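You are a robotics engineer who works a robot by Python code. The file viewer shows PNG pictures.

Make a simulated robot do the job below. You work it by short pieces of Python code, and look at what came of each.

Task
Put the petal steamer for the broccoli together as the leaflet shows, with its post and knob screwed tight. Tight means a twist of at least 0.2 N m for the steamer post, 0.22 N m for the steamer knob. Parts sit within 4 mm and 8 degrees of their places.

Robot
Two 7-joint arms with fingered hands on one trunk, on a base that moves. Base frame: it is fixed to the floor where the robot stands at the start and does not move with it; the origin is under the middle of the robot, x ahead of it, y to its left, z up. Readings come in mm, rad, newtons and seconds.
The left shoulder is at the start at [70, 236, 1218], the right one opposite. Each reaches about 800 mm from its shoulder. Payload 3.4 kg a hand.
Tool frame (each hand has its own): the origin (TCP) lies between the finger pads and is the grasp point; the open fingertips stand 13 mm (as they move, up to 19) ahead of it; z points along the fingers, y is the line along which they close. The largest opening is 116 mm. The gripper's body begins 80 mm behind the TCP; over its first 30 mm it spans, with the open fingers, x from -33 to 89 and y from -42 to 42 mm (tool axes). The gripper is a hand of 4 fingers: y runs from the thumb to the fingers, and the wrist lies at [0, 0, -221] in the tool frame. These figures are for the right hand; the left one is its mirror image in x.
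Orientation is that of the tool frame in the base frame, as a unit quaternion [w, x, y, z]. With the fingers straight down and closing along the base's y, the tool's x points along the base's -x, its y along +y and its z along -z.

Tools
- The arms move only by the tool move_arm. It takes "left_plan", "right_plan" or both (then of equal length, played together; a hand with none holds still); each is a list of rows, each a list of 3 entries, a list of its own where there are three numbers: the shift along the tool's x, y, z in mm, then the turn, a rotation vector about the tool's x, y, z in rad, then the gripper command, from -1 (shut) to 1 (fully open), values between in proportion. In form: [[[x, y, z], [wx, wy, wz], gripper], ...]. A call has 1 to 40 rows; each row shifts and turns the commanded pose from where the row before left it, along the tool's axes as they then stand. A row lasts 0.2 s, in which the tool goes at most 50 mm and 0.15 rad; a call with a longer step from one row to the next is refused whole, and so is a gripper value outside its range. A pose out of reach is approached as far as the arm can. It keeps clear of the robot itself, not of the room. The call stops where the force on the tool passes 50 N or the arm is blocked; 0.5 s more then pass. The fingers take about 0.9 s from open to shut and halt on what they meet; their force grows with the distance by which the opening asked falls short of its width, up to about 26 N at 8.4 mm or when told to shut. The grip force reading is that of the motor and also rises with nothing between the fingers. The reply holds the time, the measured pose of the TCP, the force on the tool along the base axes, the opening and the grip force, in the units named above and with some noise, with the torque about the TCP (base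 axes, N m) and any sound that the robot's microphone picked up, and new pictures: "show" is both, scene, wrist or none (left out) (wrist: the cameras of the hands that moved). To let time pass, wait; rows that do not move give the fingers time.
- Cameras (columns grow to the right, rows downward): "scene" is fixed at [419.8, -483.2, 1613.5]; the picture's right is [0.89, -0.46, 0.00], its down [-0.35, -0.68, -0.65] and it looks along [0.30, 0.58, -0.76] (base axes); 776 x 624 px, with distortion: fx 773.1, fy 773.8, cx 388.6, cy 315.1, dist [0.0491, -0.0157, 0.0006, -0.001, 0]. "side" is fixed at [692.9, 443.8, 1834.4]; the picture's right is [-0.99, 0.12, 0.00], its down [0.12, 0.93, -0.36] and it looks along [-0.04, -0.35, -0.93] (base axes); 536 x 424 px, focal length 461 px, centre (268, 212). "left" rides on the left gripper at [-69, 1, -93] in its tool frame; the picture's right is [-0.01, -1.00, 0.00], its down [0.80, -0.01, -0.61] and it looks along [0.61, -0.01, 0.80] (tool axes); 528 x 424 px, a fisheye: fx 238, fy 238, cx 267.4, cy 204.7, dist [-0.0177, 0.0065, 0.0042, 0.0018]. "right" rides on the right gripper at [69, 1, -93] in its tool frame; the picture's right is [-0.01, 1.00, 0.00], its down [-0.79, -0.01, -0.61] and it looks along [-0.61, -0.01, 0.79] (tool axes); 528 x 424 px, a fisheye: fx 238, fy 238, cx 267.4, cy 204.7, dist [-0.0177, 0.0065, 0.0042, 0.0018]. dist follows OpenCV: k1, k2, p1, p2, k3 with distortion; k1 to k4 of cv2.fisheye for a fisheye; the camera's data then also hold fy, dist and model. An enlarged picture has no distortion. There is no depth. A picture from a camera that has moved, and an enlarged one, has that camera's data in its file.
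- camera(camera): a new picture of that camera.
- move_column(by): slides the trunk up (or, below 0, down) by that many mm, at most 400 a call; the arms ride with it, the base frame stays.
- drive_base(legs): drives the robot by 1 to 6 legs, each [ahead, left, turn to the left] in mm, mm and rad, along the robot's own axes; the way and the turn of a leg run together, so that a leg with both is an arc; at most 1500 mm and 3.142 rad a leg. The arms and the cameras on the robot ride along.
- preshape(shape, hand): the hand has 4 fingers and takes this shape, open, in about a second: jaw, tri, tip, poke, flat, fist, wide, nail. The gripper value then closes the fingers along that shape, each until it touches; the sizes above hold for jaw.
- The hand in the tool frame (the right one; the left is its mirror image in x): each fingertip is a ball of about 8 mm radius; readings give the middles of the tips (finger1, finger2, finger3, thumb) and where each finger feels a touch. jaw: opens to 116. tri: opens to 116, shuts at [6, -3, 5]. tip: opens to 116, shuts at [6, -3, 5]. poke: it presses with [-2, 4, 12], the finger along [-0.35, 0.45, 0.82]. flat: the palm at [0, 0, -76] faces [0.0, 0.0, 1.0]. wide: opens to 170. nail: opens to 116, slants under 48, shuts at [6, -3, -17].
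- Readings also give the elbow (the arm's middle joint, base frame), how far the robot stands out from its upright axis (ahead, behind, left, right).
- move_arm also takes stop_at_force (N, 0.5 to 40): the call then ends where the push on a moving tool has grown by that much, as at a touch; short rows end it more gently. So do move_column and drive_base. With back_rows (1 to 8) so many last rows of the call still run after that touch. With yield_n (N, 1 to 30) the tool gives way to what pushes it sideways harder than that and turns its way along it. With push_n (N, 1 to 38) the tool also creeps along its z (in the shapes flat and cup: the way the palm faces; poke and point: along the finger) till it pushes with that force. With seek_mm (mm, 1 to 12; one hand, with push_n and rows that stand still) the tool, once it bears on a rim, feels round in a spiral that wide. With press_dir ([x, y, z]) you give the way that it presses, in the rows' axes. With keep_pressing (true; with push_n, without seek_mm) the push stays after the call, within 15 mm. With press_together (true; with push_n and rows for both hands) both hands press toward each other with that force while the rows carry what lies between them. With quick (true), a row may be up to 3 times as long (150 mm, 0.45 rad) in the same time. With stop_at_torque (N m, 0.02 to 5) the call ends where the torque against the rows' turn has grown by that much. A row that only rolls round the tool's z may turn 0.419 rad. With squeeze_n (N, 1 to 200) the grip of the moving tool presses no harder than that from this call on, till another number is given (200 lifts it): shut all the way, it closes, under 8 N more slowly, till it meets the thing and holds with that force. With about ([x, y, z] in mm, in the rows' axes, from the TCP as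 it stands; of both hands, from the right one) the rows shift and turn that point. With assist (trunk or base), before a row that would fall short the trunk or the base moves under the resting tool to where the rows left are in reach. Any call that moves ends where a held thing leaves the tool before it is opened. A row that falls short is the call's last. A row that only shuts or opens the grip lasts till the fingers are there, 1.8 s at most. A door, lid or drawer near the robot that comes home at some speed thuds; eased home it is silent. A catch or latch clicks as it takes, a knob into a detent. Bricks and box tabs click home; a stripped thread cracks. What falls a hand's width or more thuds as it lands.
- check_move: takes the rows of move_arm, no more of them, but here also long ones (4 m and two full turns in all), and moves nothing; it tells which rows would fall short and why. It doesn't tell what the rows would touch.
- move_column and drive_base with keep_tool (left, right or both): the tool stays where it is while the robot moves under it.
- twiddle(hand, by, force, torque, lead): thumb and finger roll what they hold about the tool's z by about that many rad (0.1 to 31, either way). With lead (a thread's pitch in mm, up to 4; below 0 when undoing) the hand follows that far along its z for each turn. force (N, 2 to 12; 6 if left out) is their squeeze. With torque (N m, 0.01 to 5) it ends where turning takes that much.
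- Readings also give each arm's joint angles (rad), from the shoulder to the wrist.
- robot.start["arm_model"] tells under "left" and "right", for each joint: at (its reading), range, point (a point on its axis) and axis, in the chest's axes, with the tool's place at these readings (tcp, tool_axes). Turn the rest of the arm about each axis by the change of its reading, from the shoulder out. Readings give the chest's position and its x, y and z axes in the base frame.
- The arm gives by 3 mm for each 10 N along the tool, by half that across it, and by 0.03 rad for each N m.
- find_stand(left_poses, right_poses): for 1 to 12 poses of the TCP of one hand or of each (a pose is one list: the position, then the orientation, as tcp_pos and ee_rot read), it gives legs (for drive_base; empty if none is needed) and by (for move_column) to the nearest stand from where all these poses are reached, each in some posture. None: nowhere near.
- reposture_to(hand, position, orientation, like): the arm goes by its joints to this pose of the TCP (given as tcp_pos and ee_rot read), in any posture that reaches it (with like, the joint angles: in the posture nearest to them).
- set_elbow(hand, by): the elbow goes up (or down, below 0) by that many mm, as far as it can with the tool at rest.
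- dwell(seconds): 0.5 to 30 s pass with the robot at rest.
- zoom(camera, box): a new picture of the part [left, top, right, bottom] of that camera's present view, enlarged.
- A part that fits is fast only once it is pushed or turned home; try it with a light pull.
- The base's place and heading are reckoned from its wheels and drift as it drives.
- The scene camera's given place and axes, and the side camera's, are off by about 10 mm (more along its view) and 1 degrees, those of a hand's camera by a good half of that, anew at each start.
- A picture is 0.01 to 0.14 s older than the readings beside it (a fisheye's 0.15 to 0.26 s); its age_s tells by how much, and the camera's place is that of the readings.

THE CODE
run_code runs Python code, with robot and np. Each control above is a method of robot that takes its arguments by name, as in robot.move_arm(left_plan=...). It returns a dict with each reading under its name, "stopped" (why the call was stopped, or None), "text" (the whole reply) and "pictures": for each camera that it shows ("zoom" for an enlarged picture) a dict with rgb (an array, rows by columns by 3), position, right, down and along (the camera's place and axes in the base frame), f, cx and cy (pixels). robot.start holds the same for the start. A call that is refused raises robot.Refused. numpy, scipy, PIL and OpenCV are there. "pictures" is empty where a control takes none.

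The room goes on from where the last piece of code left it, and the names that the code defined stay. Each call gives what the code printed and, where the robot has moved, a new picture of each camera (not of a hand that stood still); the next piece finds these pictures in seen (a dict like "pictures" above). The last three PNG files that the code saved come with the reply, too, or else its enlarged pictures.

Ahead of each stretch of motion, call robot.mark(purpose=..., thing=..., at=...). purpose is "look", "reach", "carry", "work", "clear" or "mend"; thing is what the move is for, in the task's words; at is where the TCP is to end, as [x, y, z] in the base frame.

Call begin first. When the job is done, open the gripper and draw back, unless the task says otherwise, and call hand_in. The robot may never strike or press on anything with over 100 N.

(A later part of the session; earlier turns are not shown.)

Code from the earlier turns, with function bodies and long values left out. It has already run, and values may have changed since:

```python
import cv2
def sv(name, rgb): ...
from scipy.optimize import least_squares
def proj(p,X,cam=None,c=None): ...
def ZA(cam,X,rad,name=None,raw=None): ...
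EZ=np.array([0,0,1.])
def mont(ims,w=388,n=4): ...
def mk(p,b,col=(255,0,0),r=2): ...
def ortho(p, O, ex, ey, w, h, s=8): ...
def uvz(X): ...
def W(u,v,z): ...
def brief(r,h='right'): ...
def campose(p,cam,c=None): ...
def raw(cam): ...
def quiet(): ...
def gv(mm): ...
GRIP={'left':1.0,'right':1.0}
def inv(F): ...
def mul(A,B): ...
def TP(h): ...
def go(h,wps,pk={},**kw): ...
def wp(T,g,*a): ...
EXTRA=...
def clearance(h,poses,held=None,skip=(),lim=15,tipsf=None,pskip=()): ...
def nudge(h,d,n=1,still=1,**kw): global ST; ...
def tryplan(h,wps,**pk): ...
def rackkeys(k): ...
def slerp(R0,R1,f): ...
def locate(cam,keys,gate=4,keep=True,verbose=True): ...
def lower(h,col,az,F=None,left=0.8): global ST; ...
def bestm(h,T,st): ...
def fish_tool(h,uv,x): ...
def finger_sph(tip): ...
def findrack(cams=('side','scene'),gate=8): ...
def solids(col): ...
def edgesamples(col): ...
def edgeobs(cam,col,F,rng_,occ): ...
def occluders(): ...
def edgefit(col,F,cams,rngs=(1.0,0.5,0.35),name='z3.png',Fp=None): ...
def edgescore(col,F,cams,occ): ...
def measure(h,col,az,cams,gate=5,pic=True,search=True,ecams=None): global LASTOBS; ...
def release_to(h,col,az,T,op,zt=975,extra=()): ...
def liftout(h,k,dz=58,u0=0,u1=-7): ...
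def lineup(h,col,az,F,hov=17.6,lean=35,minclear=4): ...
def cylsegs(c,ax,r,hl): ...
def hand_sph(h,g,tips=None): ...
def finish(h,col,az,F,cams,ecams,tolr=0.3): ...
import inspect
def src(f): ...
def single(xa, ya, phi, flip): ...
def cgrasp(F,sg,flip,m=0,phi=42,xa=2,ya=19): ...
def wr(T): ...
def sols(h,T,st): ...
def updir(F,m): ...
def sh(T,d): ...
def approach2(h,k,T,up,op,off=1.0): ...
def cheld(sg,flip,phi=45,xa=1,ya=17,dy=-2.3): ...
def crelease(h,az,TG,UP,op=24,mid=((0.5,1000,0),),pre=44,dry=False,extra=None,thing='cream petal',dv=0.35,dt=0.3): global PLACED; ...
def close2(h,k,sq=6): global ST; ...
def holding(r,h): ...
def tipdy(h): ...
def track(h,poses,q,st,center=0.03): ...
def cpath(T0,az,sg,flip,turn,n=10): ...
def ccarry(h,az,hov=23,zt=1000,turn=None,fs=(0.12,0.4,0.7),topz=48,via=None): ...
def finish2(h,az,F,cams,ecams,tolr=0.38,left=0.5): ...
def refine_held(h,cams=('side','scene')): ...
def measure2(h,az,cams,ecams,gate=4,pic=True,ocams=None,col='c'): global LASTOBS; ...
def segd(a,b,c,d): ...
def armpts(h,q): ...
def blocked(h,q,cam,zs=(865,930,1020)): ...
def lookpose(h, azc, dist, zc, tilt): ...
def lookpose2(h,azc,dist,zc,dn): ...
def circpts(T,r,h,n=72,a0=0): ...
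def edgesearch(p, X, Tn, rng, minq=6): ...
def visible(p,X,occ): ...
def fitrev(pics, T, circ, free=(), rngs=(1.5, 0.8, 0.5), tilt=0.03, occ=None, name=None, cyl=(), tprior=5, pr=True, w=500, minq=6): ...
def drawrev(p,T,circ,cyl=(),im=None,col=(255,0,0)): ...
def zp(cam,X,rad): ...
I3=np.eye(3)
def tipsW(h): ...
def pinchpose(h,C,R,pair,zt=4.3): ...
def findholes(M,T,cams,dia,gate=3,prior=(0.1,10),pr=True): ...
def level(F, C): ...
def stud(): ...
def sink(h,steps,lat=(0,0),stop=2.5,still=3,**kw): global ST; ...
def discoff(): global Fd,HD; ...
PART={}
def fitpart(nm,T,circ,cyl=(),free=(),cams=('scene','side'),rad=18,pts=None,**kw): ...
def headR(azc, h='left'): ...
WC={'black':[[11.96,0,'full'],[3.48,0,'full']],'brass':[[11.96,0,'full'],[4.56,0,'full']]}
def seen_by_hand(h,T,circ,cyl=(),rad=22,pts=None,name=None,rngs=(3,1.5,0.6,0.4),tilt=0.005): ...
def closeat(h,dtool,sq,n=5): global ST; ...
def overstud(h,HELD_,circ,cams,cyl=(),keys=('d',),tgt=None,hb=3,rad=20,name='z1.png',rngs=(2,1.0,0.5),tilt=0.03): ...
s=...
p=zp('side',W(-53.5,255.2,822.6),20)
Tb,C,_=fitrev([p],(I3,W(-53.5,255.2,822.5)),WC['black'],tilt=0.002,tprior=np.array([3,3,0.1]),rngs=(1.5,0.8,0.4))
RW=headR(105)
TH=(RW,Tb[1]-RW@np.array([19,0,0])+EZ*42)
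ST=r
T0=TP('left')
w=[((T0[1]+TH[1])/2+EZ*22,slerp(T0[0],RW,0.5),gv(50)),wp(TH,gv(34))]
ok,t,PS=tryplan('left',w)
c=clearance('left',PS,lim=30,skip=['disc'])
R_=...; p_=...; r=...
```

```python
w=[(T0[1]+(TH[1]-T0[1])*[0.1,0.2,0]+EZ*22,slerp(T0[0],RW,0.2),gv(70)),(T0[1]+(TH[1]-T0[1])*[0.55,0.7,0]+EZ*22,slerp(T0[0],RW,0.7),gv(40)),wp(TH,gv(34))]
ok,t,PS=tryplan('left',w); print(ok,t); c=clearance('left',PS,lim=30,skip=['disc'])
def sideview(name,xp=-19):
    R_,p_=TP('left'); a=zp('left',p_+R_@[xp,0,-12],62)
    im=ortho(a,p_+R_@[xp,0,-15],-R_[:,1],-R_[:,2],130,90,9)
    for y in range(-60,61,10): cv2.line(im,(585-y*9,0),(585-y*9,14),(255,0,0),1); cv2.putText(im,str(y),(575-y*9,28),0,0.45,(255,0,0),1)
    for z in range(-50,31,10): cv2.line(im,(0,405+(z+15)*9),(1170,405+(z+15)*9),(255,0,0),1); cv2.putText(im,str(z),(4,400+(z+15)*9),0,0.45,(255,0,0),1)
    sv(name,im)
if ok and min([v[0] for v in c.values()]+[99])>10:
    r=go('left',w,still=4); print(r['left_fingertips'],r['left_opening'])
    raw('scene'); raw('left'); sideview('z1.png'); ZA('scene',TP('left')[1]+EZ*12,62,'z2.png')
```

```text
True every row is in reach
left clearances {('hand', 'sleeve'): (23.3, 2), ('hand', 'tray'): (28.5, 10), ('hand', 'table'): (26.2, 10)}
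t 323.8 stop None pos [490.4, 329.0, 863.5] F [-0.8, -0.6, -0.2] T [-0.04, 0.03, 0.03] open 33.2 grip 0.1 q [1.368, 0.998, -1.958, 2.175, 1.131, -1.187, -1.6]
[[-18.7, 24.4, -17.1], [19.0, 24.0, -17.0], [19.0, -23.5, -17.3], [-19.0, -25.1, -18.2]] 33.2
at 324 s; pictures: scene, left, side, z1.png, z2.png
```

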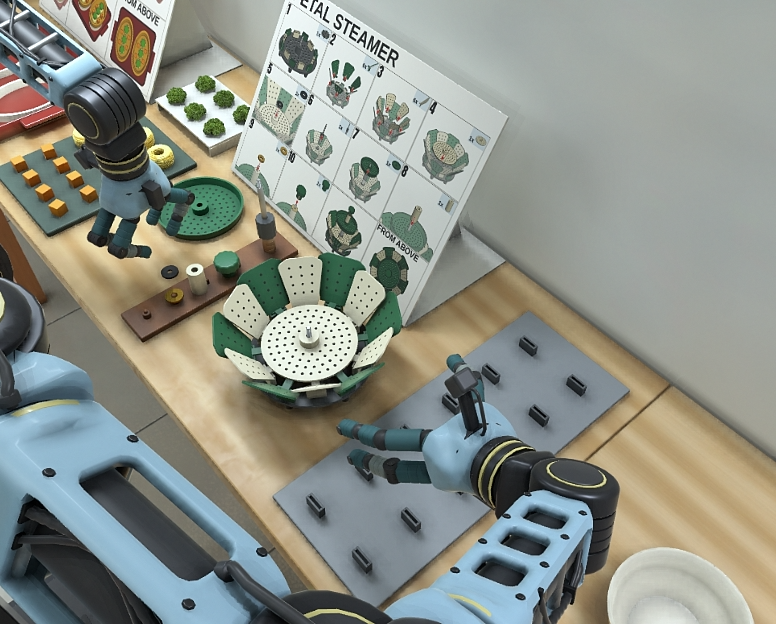

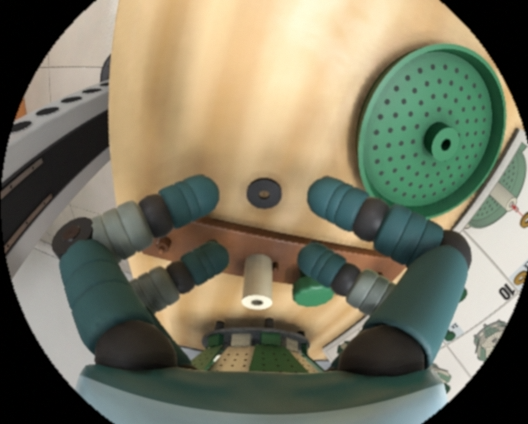

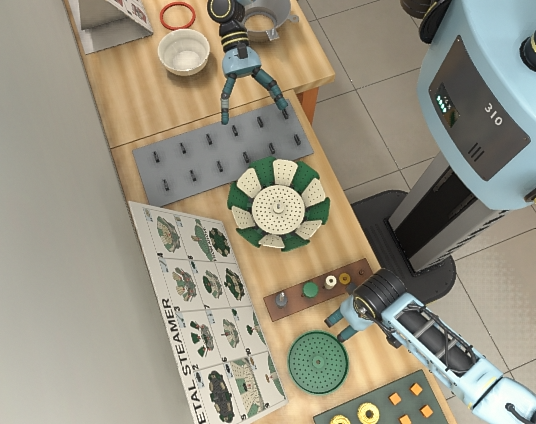

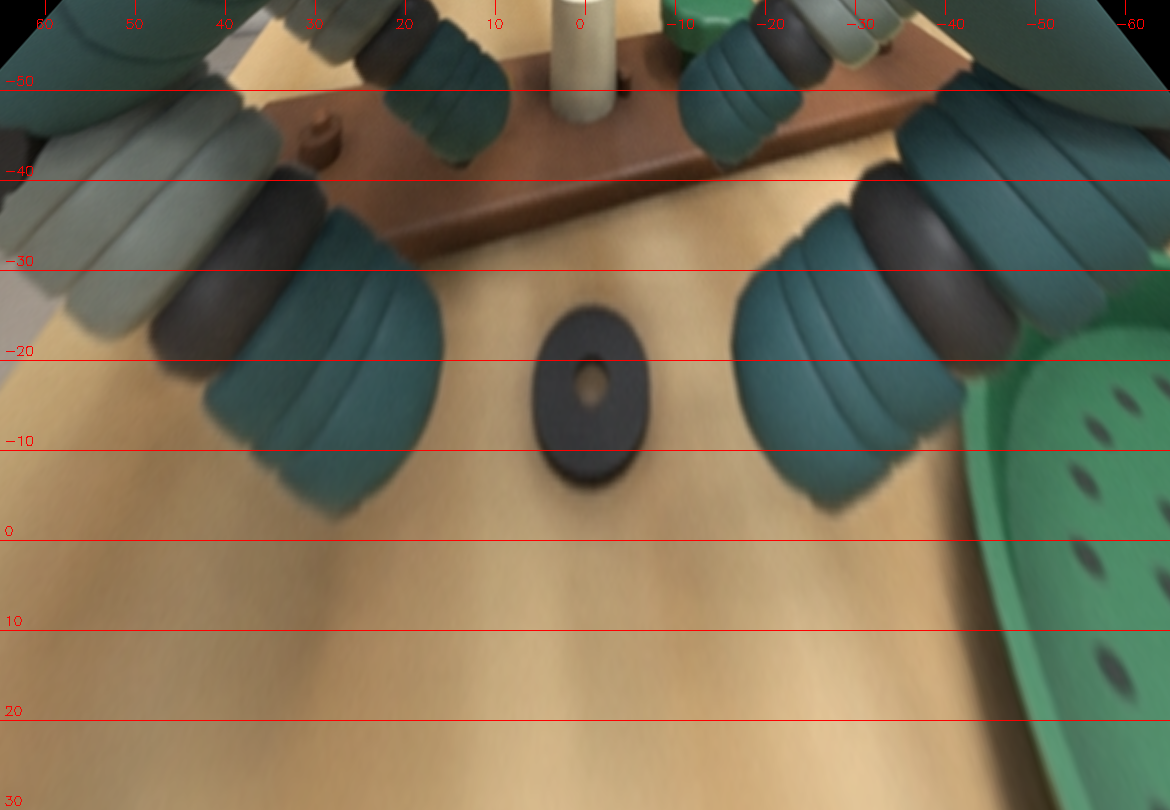

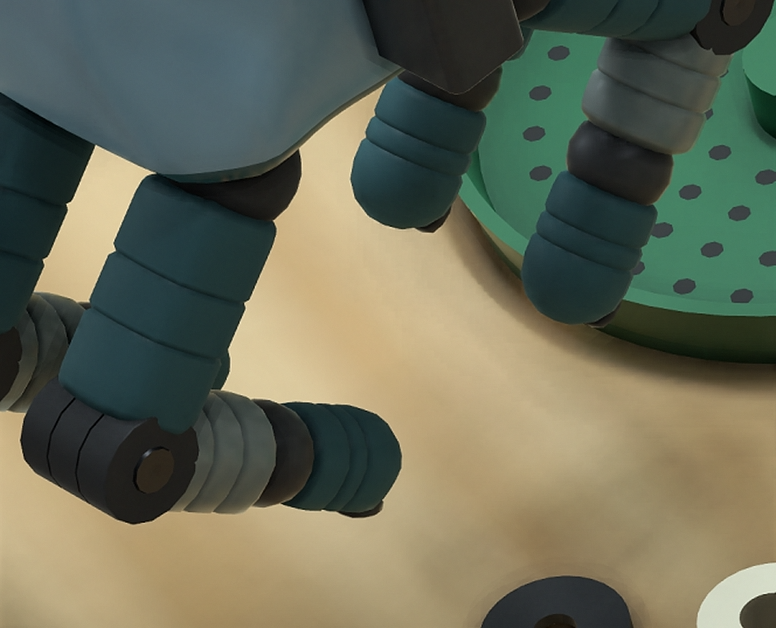

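```python
_hand_sph=hand_sph
SHAPE={'left':'nail','right':'jaw'}
def hand_sph(h,g,tips=None):
    S=_hand_sph(h,g,tips); op=(g+1)*58
    if SHAPE[h]!='nail' or op>50: return S
    yt=op/2+7.7; F=[]
    for x in (19,-19):
        for sg in (1,-1):
            t=np.array([x,sg*yt,-17.3]); dip=np.array([x,sg*(yt+15),-28]); pip=np.array([x,sg*(yt+35),-43]); b=np.array([x,27*sg,-80.])
            F+=[np.r_[t,8.3],np.r_[(t+dip)/2,8.7],np.r_[dip,8.7],np.r_[(dip+pip)/2,9.5],np.r_[pip,10],np.r_[(pip+b)/2,10.5],np.r_[b,11]]
    return np.vstack([F,S[28:]])
EXTRA['tray']=np.vstack([circpts(None,60,z,120)[0] for z in (2,-4,-10)])+PART['tray'][0][1]
EXTRA['board']=np.array([W(u,v,828.3) for u in np.arange(-144,104,3) for v in (223,195,170)])
locate('left',['t'],4)
Fw=seen_by_hand('left',Tb,WC['black'],rad=20,tilt=0.002,rngs=(2.5,1.2,0.6,0.4))
locate('left',['t'],4,keep=False)
ZT0=819.5
TN_=(RW,Tb[1]*[1,1,0]-RW@np.array([18.6,0,0])+EZ*(ZT0-7.5+4))
c=clearance('left',[(TN_[1]-EZ*4,RW,gv(34)),(TN_[1]-EZ*4,RW,gv(20))],lim=25,skip=['disc'])
print(uvz(TP('left')[1]),uvz(TN_[1]))
r=go('left',[wp(sh(TN_,EZ*12),gv(34)),wp(TN_,gv(34),2)],pk=dict(vmax=18),still=4)
print(r.get('left_touch'),r.get('left_mean force'),r['left_fingertips'])
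raw('scene'); locate('left',['t'],4,keep=False)
a=zp('left',Tb[1],38); b=zp('scene',Tb[1],42)
sv('z1.png',mont([mk(drawrev(p,Tb,WC['black']),proj(p,tipsW('left')),(0,0,255),3) for p in (a,b)],750,2))
```

```text
locate left {'t': 68} med 0.021 max 0.23 rot [-1.8 -1.2  1. ] shift [-2.42  0.02 -0.58] at pts [2.3  0.39 0.55]
fit {'left': 129} med 0.01, 4 over 0.3; at [-51.28 254.75 823.07] tilt (u,v) deg [0.02 0.  ]
  in the tool frame [22.09  0.4  40.34]
locate left {'t': 68} med 0.021 max 0.21 rot [-1.9 -1.2  1. ] shift [-2.42  0.03 -0.58] at pts [2.3  0.38 0.56]
left clearances {('hand', 'tray'): (4.3, 1), ('hand', 'board'): (14.6, 1), ('hand', 'table'): (-4.3, 1)}
[-59.33  276.68  862.882] [-58.166 273.319 816.   ]
t 325.9 stop None pos [492.3, 326.2, 818.1] F [-0.1, 0.2, -0.3] T [0.04, -0.03, 0.02] open 32.7 grip 0.0 q [1.304, 0.906, -2.018, 2.053, 1.072, -1.093, -1.578]
None [-0.09, -0.08, -0.19] [[-18.7, 24.4, -17.1], [19.0, 24.0, -17.0], [19.0, -23.5, -17.3], [-19.0, -25.1, -18.2]]
locate left {'t': 60} med 0.022 max 0.17 rot [-1.9  0.8  1.3] shift [-2.09  0.14  0.25] at pts [ 1.89 -0.01 -0.46]
at 326 s; pictures: scene, left, side, z1.png
```

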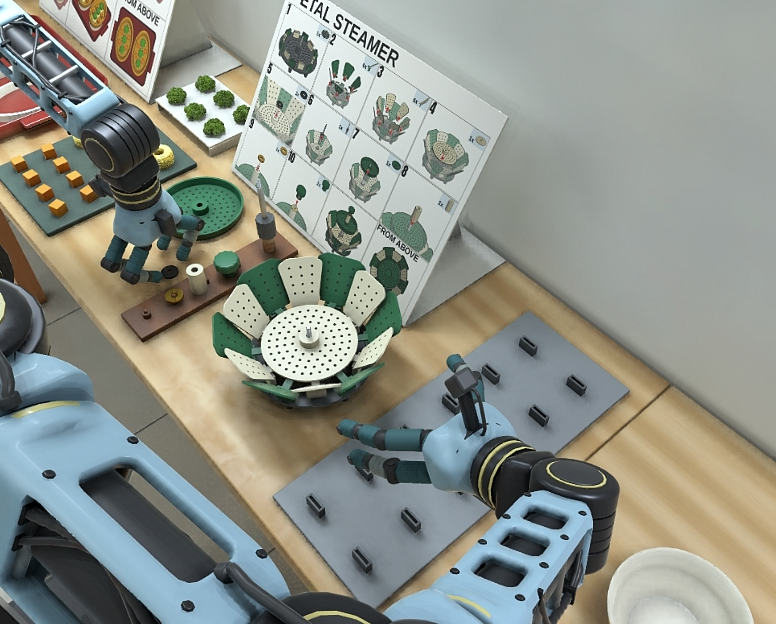

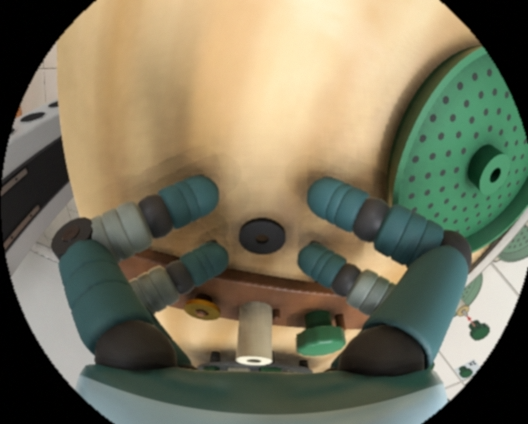

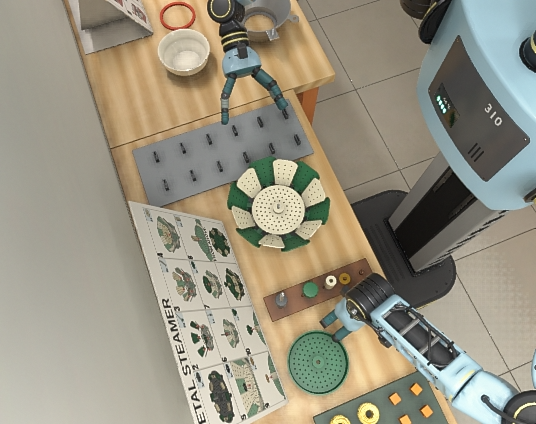

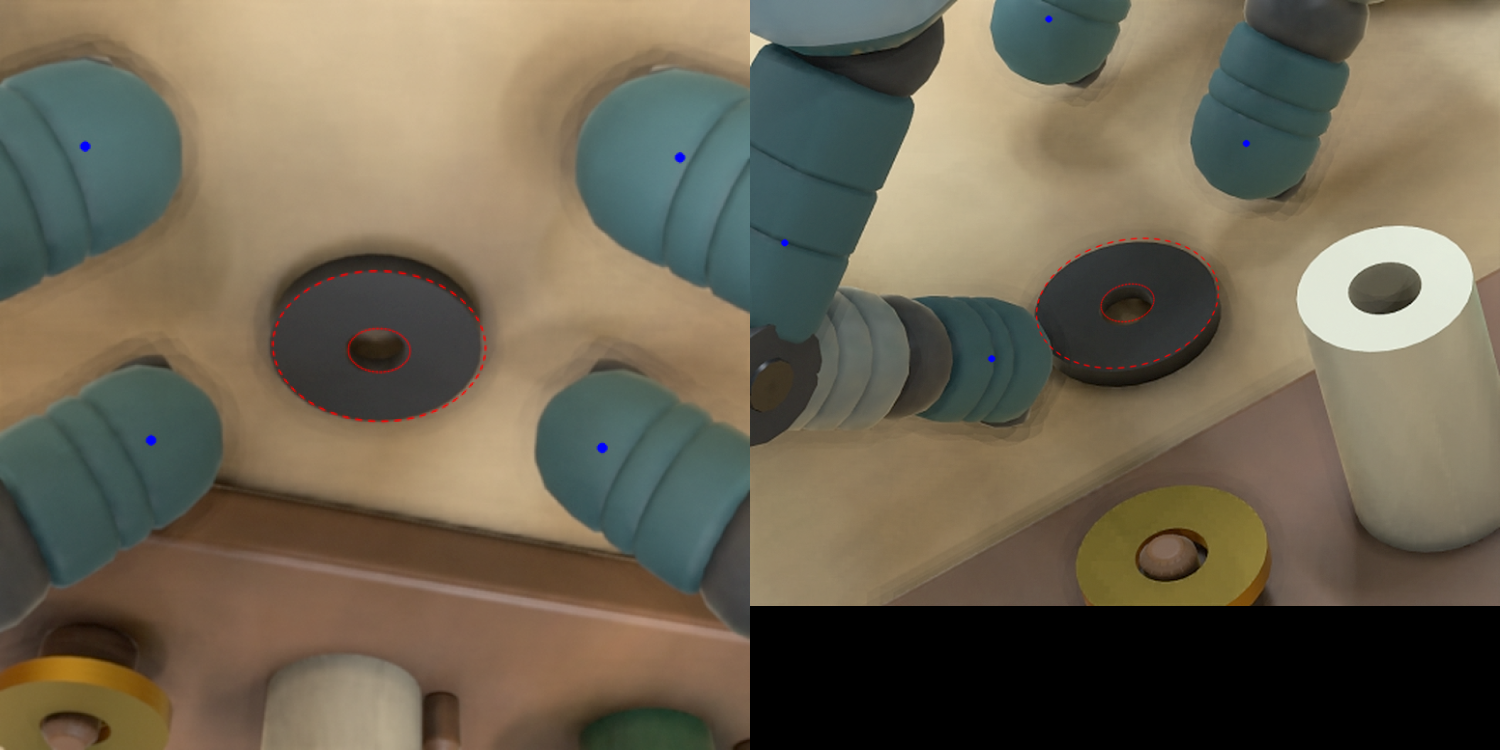

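```python
def fittip(pics,c0,dax,nb,r0=8.3,freer=True,rngs=(2.0,1.0,0.5),occ=None):
    c=np.array(c0,float); r=r0
    def sil(p,c,r,a):
        o=campose(p,p['cam'])[1]; v=c-o; L=np.linalg.norm(v); v/=L; e1=dax-v*(dax@v); e1/=np.linalg.norm(e1); e2=np.cross(v,e1)
        n=np.cos(a)[:,None]*e1+np.sin(a)[:,None]*e2; return c+n*r*np.sqrt(1-(r/L)**2)-v*r*r/L,n,np.cross(v,n)
    for rg in rngs:
        OB=[]
        for p in pics:
            a=np.radians(np.arange(-92,93,4.)); X,n,t=sil(p,c,r,a); m=(n@nb<0.5)&visible(p,X,occ)
            if m.sum()<4: continue
            u,nn,k,ok=edgesearch(p,X[m],t[m],rg); OB.append((p,a[m][ok],u[ok],nn[ok],k[ok]))
        def res(v):
            e=np.concatenate([((proj(p,sil(p,c+v[:3],r+v[3],a)[0])-u)*nn).sum(1)/k/0.1 for p,a,u,nn,k in OB])
            return np.r_[np.sign(e)*1.5*np.sqrt(np.log1p((e/1.5)**2)),(c+v[:3]-c0)/1.5,(r+v[3]-r0)/(0.5 if freer else 0.01)]
        s=least_squares(res,np.zeros(4)); c=c+s.x[:3]; r+=s.x[3]
    return c,r,[len(o[1]) for o in OB],float(np.median(np.abs(s.fun[:-4]))*0.1),OB
def tipfits(h,idx,pics,slant=55,**kw):
    R_,p_=TP(h); out=[]; ims=[p['rgb'].copy() for p in pics]
    for i in idx:
        t=np.array(ST[h+'_fingertips'][i]); sg=np.sign(t[1]); s_=np.radians(slant)
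        c,r,n,e,OB=fittip(pics,R_@t+p_,R_@[0,-sg*np.sin(s_),np.cos(s_)],R_@[0,sg*np.cos(s_),np.sin(s_)],**kw); out.append(c)
        print(' tip',i,'reads',t,'seen at',(R_.T@(c-p_)).round(2),'r %.2f'%r,n,'med %.2f'%e)
        for o in OB: mk(ims[[id(p) for p in pics].index(id(o[0]))],o[2],(255,255,0),1)
    return np.array(out),ims
pics=[zp('left',Tb[1]+EZ*5,36),zp('scene',Tb[1]+EZ*5,36)]
Fw,_,_=fitrev(pics,Tb,WC['black'],tilt=0.002,occ=occluders(),rngs=(1.2,0.6,0.4))
c,ims=tipfits('left',(1,2),pics)
R_,p_=TP('left'); print('washer in the tool',(R_.T@(Fw[1]-p_)).round(2),'from the middle of the tips',(R_.T@(Fw[1]-c.mean(0))).round(2))
sv('z1.png',mont([drawrev(p,Fw,WC['black'],im=im) for p,im in zip(pics,ims)],750,2))
```

```text
fit {'left': 128, 'scene': 108} med 0.02, 8 over 0.3; at [-53.77 255.08 822.38] tilt (u,v) deg [0.02 0.  ]
 tip 1 reads [ 19.  24. -17.] seen at [ 19.15  24.35 -17.57] r 7.91 [36, 37] med 0.07
 tip 2 reads [ 19.  -23.5 -17.3] seen at [ 19.22 -24.45 -17.26] r 7.98 [36, 39] med 0.04
washer in the tool [17.05  0.68 -5.49] from the middle of the tips [-2.14  0.74 11.93]
at 326 s; pictures: z1.png
```

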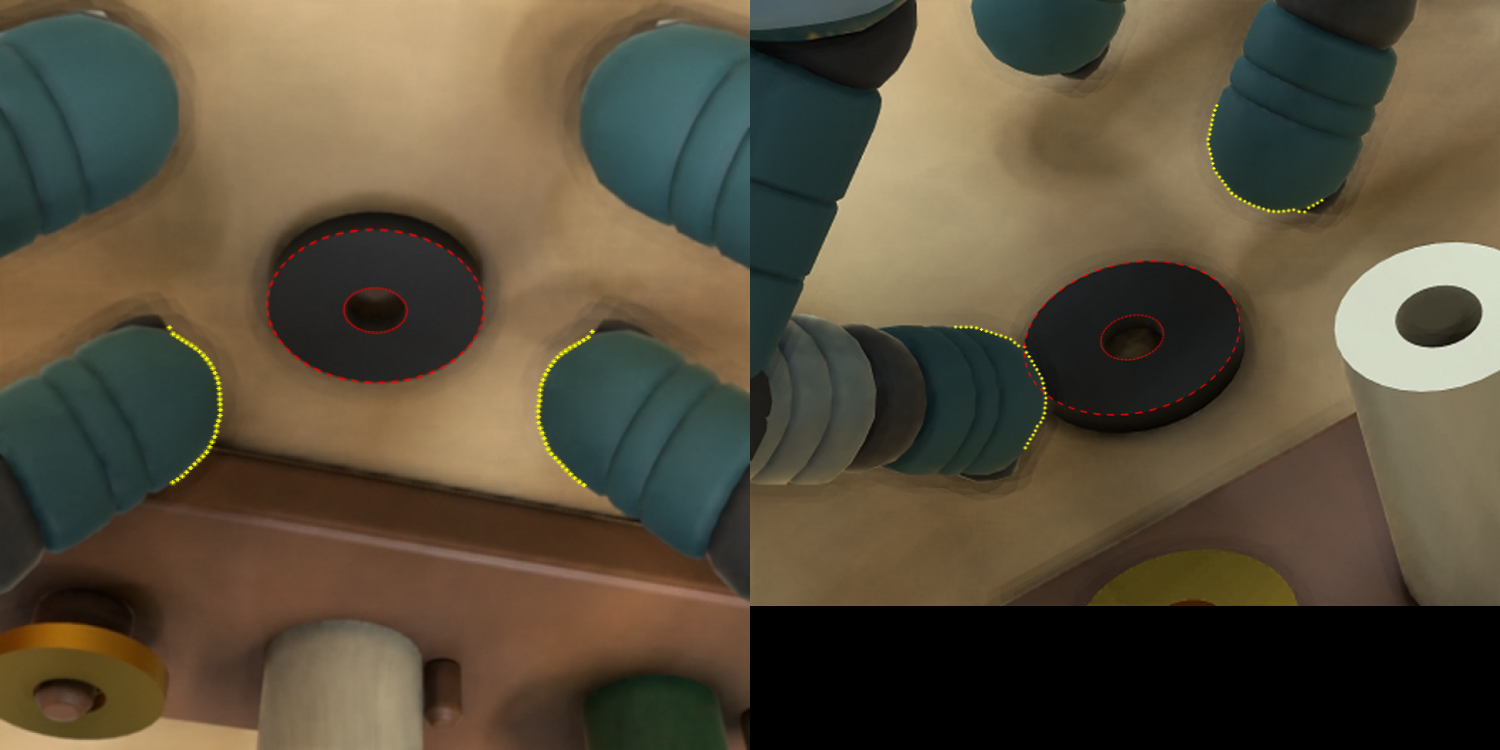

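```python
def tipoff(T,circ,idx=(1,2),slant=55,cams=('left','scene'),keys=('t',),name=None,rad=36,tilt=0.002,cyl=(),rngs=(1.5,0.7,0.4)):
    raw('scene'); raw('side')
    try: locate('left',list(keys),4,keep=False,verbose=False)
    except Exception: print('no fix left')
    pics=[zp(c,T[1]+EZ*3,rad) for c in cams]
    F,_,_=fitrev(pics,T,circ,cyl=cyl,tilt=tilt,occ=occluders(),rngs=rngs)
    c,ims=tipfits('left',idx,pics,slant,r0=8.0,freer=False); R_,p_=TP('left'); d=R_.T@(F[1]-c.mean(0))
    print('in the tool',(R_.T@(F[1]-p_)).round(2),'from the middle of the tips',d.round(2))
    if name: sv(name,mont([drawrev(p,F,circ,cyl,im=im) for p,im in zip(pics,ims)],750,len(pics)))
    return F,d
R_=TP('left')[0]
r=nudge('left',R_@[-2.0,0.7,3.0],n=2,still=4)
Fw,d=tipoff(Fw,WC['black']); quiet()
```

```text
t 327.2 stop None pos [489.2, 326.5, 813.7] F [-0.2, -1.3, 1.1] T [-0.03, 0.02, 0.01] open 32.7 grip 0.0 q [1.297, 0.908, -2.021, 2.049, 1.063, -1.086, -1.578]
fit {'left': 128, 'scene': 118} med 0.05, 13 over 0.3; at [-53.84 255.03 822.44] tilt (u,v) deg [0.   0.01]
 tip 1 reads [ 19.  24. -17.] seen at [ 19.13  24.46 -17.56] r 8.00 [36, 35] med 0.08
 tip 2 reads [ 19.  -23.5 -17.3] seen at [ 19.18 -24.48 -17.29] r 8.00 [36, 39] med 0.06
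in the tool [18.91 -0.28 -8.97] from the middle of the tips [-0.25 -0.27  8.46]
at 327 s; pictures: scene, left, side
```

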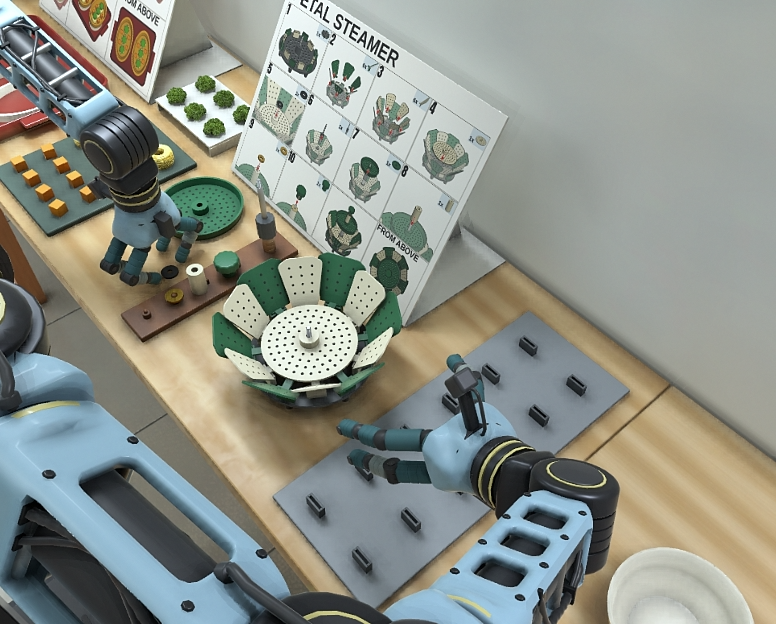

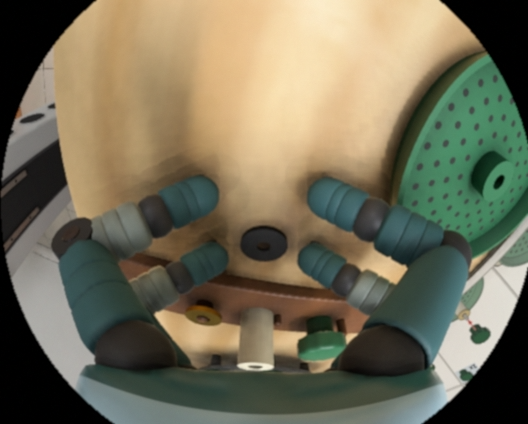

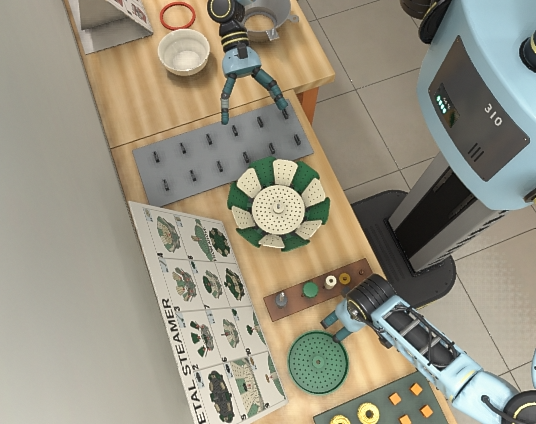

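```python
r=robot.move_arm(left_plan=[[[0,0,0],[0,0,0],GRIP['left']]]*5,push_n=3); ST=r; brief(r,'left'); print(r.get('left_touch'),r.get('left_mean force'),r['left_fingertips']); print([l for l in r['text'].split('\n') if 'push' in l or 'stop' in l])
Fw,d=tipoff(Fw,WC['black'],name='z1.png')
```

```text
t 328.7 stop None pos [489.5, 326.4, 812.1] F [-0.6, 0.6, 3.6] T [-0.05, 0.0, 0.02] open 32.4 grip 0.1 q [1.29, 0.902, -2.021, 2.042, 1.058, -1.08, -1.576]
[[-19.1, 22.2, -7.7], [19.3, 22.6, -8.5], [18.6, -22.8, -8.2], None] [0.08, 0.3, 1.67] [[-18.7, 24.4, -17.1], [19.0, 24.0, -17.0], [19.0, -23.5, -17.3], [-19.0, -25.1, -18.2]]
[]
fit {'left': 126, 'scene': 119} med 0.05, 10 over 0.3; at [-53.84 255.03 822.44] tilt (u,v) deg [-0.01  0.01]
 tip 1 reads [ 19.  24. -17.] seen at [ 19.08  24.35 -17.87] r 8.00 [36, 37] med 0.07
 tip 2 reads [ 19.  -23.5 -17.3] seen at [ 19.18 -24.54 -17.7 ] r 8.00 [36, 39] med 0.06
in the tool [ 18.33  -1.03 -11.52] from the middle of the tips [-0.8  -0.94  6.26]
at 329 s; pictures: scene, side, z1.png
```

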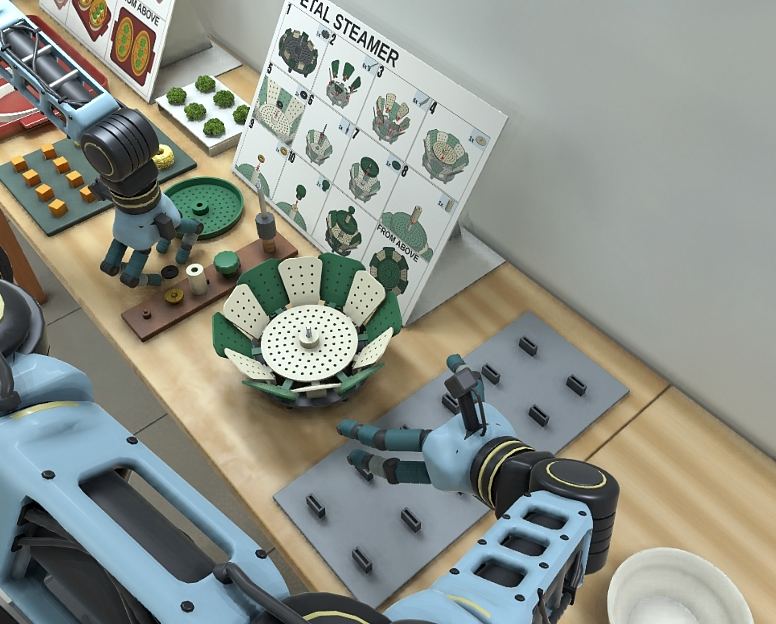

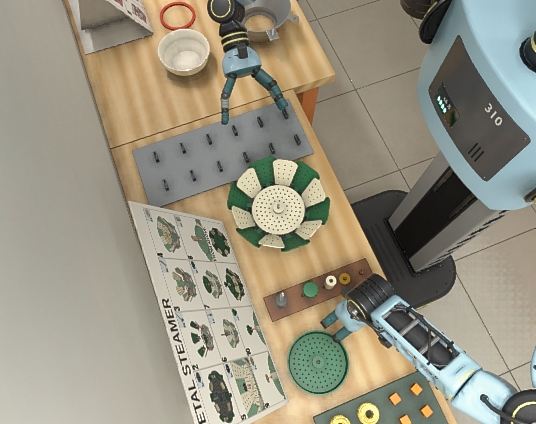

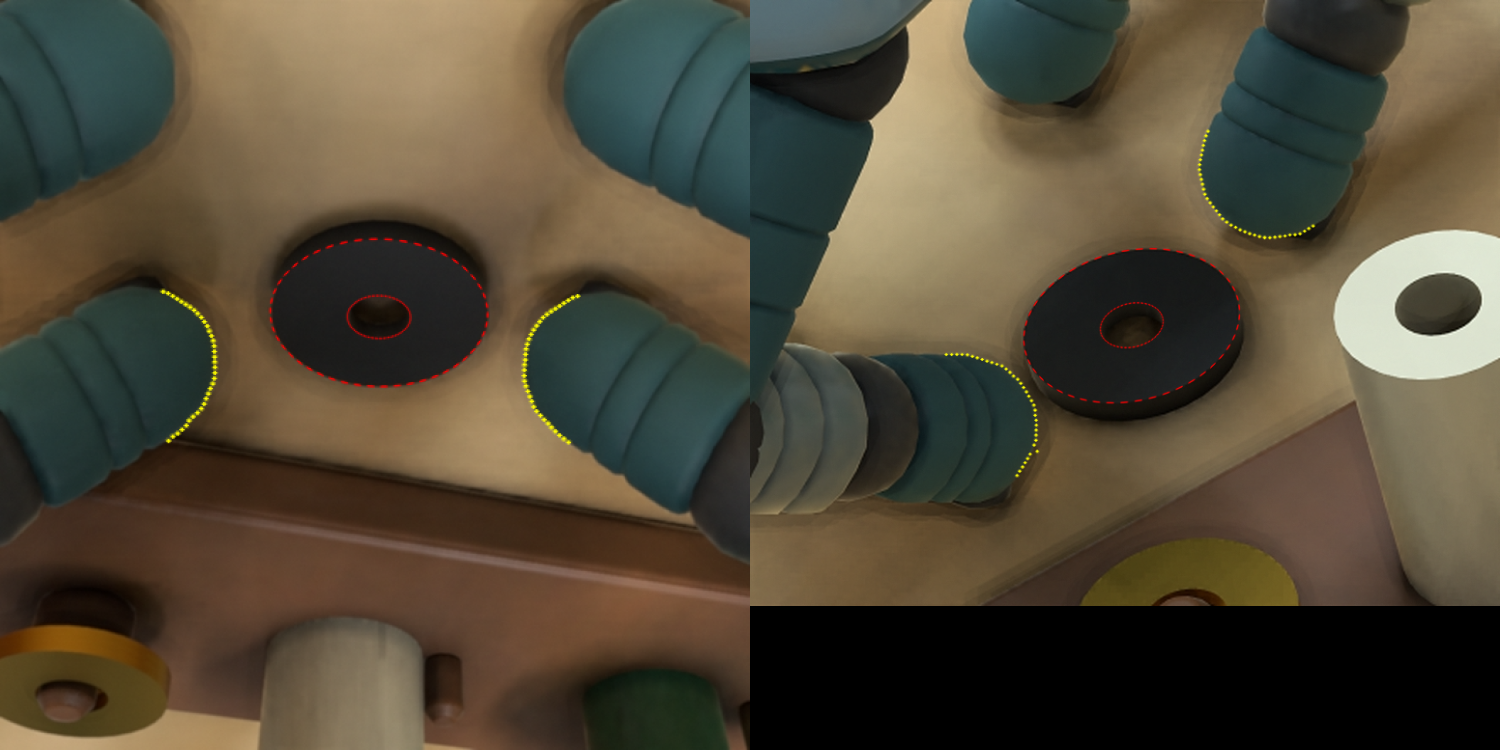

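```python
r=robot.move_arm(left_plan=[[[-0.8,-0.6,0],[0,0,0],gv(23)]]+[[[0,0,0],[0,0,0],gv(23)]]*3,squeeze_n=5); GRIP['left']=gv(23); ST=r; brief(r,'left'); print(r.get('left_touch'),r.get('left_mean force'),r['left_fingertips'])
Fw,d=tipoff(Fw,WC['black'],name='z1.png',slant=58)
```

```text
t 330.3 stop None pos [488.7, 327.0, 811.2] F [1.2, 0.4, 1.8] T [0.0, -0.02, -0.02] open 22.4 grip 0.0 q [1.29, 0.908, -2.023, 2.044, 1.058, -1.08, -1.58]
[[-17.4, 16.8, -7.9], [19.2, 16.8, -8.1], [19.3, -17.1, -7.7], None] [-0.44, 0.2, 1.12] [[-19.5, 19.0, -17.3], [19.3, 19.3, -16.5], [18.7, -19.3, -17.1], [-18.6, -19.4, -17.0]]
fit {'left': 121, 'scene': 103} med 0.04, 8 over 0.3; at [-53.84 255.02 822.45] tilt (u,v) deg [-0.01  0.01]
 tip 1 reads [ 19.3  19.3 -16.5] seen at [ 19.17  19.46 -17.61] r 8.00 [35, 38] med 0.05
 tip 2 reads [ 18.7 -19.3 -17.1] seen at [ 19.18 -19.35 -17.46] r 8.00 [36, 38] med 0.06
in the tool [ 19.87  -0.61 -11.4 ] from the middle of the tips [ 0.7  -0.67  6.13]
at 330 s; pictures: scene, left, side, z1.png
```

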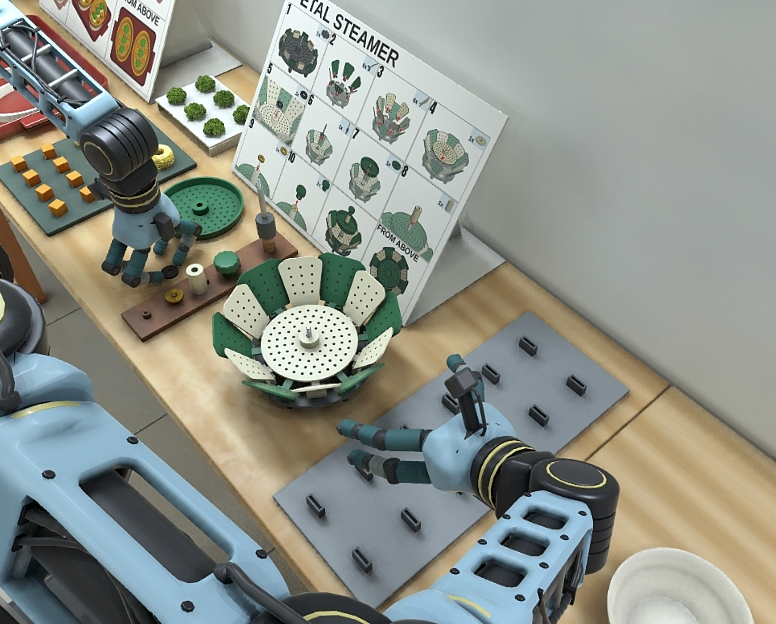

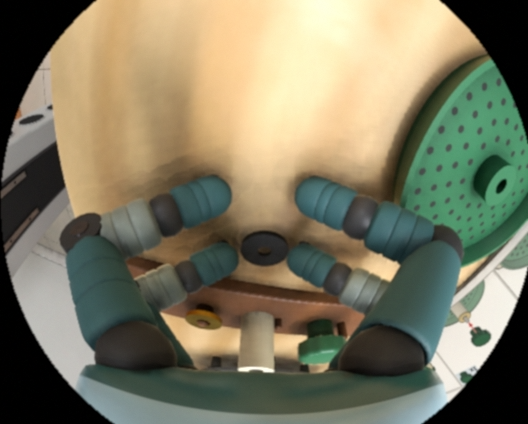

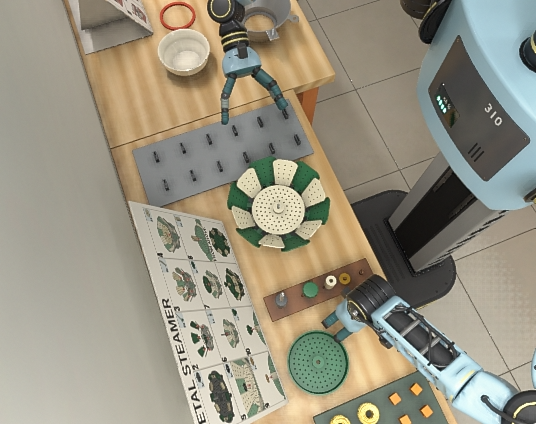

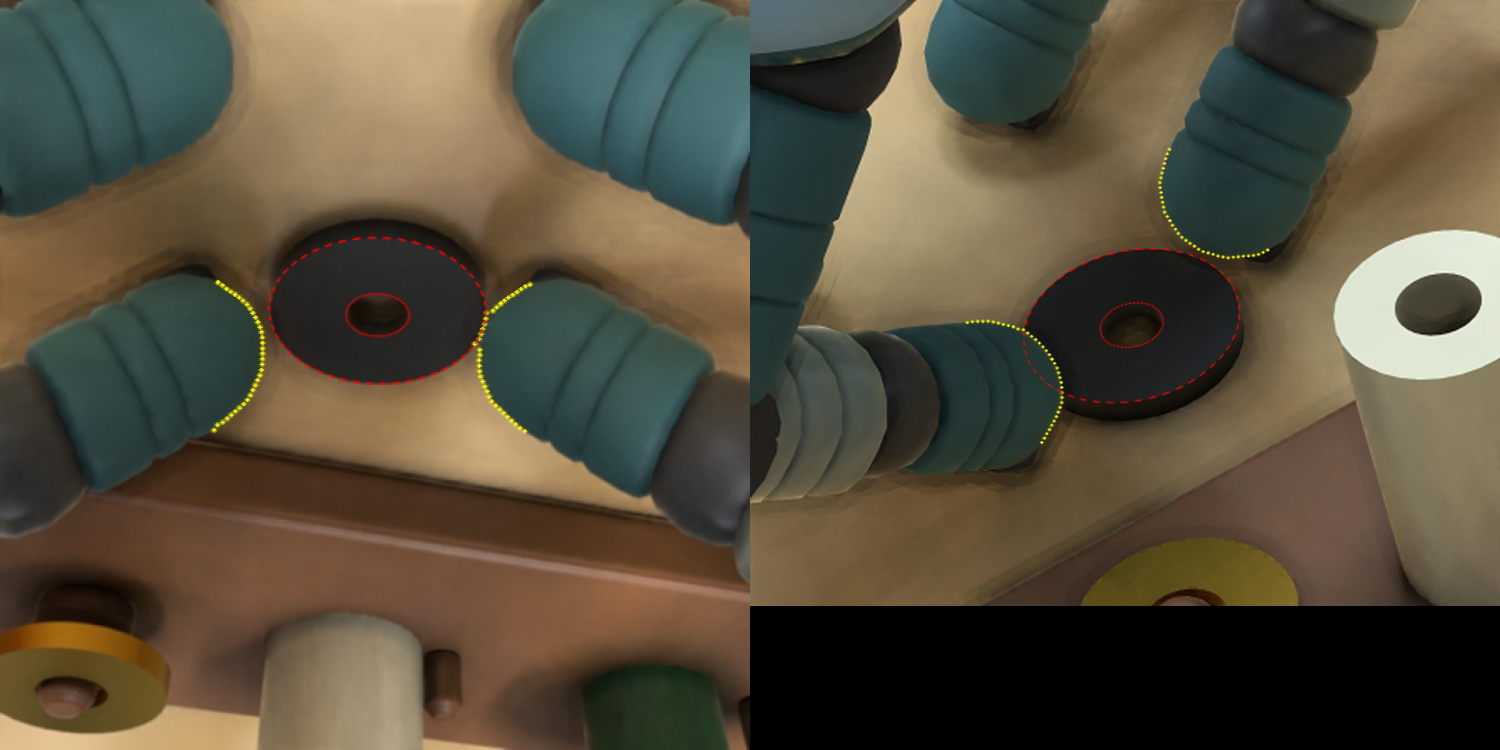

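```python
r=robot.move_arm(left_plan=[[[0.4,-0.3,0],[0,0,0],gv(19.6)]]+[[[0,0,0],[0,0,0],gv(19.6)]]*3); GRIP['left']=gv(19.6); ST=r; brief(r,'left'); print(r.get('left_touch'),r.get('left_mean force'),r['left_fingertips'])
Fw,d=tipoff(Fw,WC['black'],slant=58); quiet()
```

```text
t 331.3 stop None pos [488.6, 327.0, 810.9] F [-0.6, 0.2, 0.7] T [-0.01, -0.02, 0.0] open 19.8 grip 0.0 q [1.29, 0.908, -2.023, 2.042, 1.056, -1.08, -1.578]
[None, None, None, [-22.3, -15.0, -7.8]] [-0.08, -0.25, 0.08] [[-18.6, 18.3, -17.3], [18.2, 16.6, -18.2], [19.1, -17.6, -17.8], [-18.6, -18.1, -17.6]]
fit {'left': 99, 'scene': 87} med 0.03, 10 over 0.3; at [-54.41 254.86 822.49] tilt (u,v) deg [-0.01  0.01]
 tip 1 reads [ 18.2  16.6 -18.2] seen at [ 18.99  17.31 -18.15] r 8.00 [11, 38] med 0.06
 tip 2 reads [ 19.1 -17.6 -17.8] seen at [ 19.76 -16.48 -18.21] r 8.00 [36, 33] med 0.11
in the tool [ 19.92  -0.14 -12.  ] from the middle of the tips [ 0.54 -0.56  6.18]
at 331 s; pictures: scene, side
```

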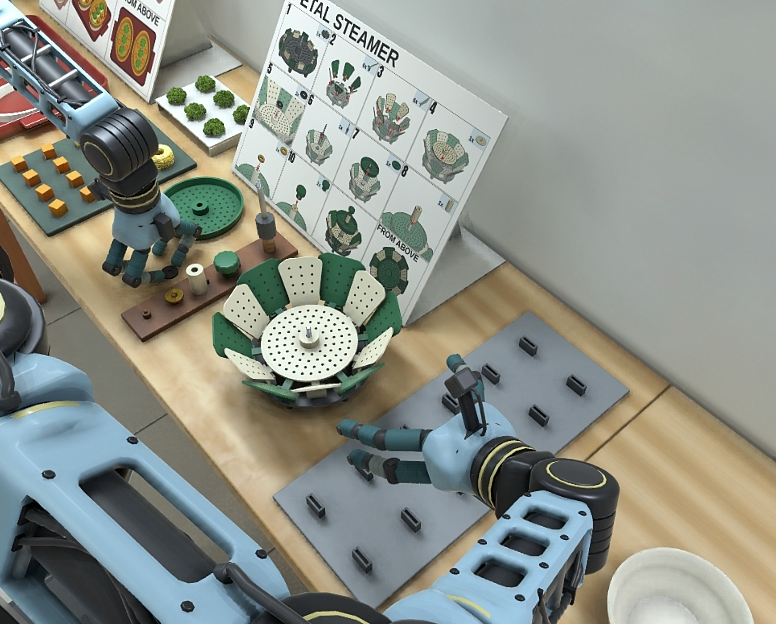

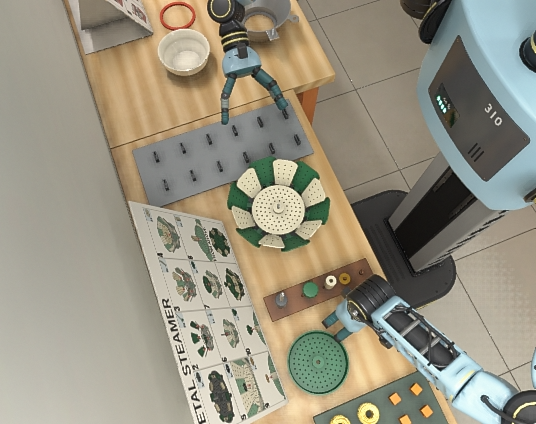

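```python
r=robot.move_arm(left_plan=[[[0.35,0,0],[0,0,0],GRIP['left']],[[0,0,0],[0,0,0],GRIP['left']],[[0,0,0],[0,0,0],GRIP['left']]]+[[[0,0,0],[0,0,0],-1]]*4,squeeze_n=5,push_n=3); GRIP['left']=-1; ST=r; brief(r,'left'); print(r.get('left_touch'),r.get('left_mean force'),r['left_fingertips'])
raw('scene'); raw('side'); locate('left',['t'],4,keep=False,verbose=False)
pics=[zp(c,Fw[1]+EZ*3,24) for c in ('left','scene')]
Fw,_,_=fitrev(pics,Fw,WC['black'],tilt=0.05,occ=occluders(),rngs=(1.5,0.7,0.4),name='z1.png',w=750); print(mul(inv(TP('left')),Fw)[1])
```

```text
t 333.8 stop stopped in row 7 (left hand): the held thing left the tool; the commanded pose is now the measured one pos [490.4, 325.3, 811.3] F [-0.1, -0.8, 3.3] T [-0.07, -0.05, -0.03] open 3.0 grip 4.7 q [1.29, 0.906, -2.021, 2.042, 1.058, -1.079, -1.58]
[None, [19.6, 11.1, -9.2], [16.8, -10.8, -9.7], None] [-0.14, 0.36, 2.95] [[-18.6, 6.5, -17.9], [18.6, 13.7, -18.6], [18.8, -14.0, -18.3], [-19.1, -5.3, -17.6]]
fit {'left': 37, 'scene': 39} med 0.03, 0 over 0.3; at [-54.41 254.62 822.47] tilt (u,v) deg [ 0.29 -0.32]
[ 19.285  -0.005 -11.565]
at 334 s; pictures: scene, left, side, z1.png
```

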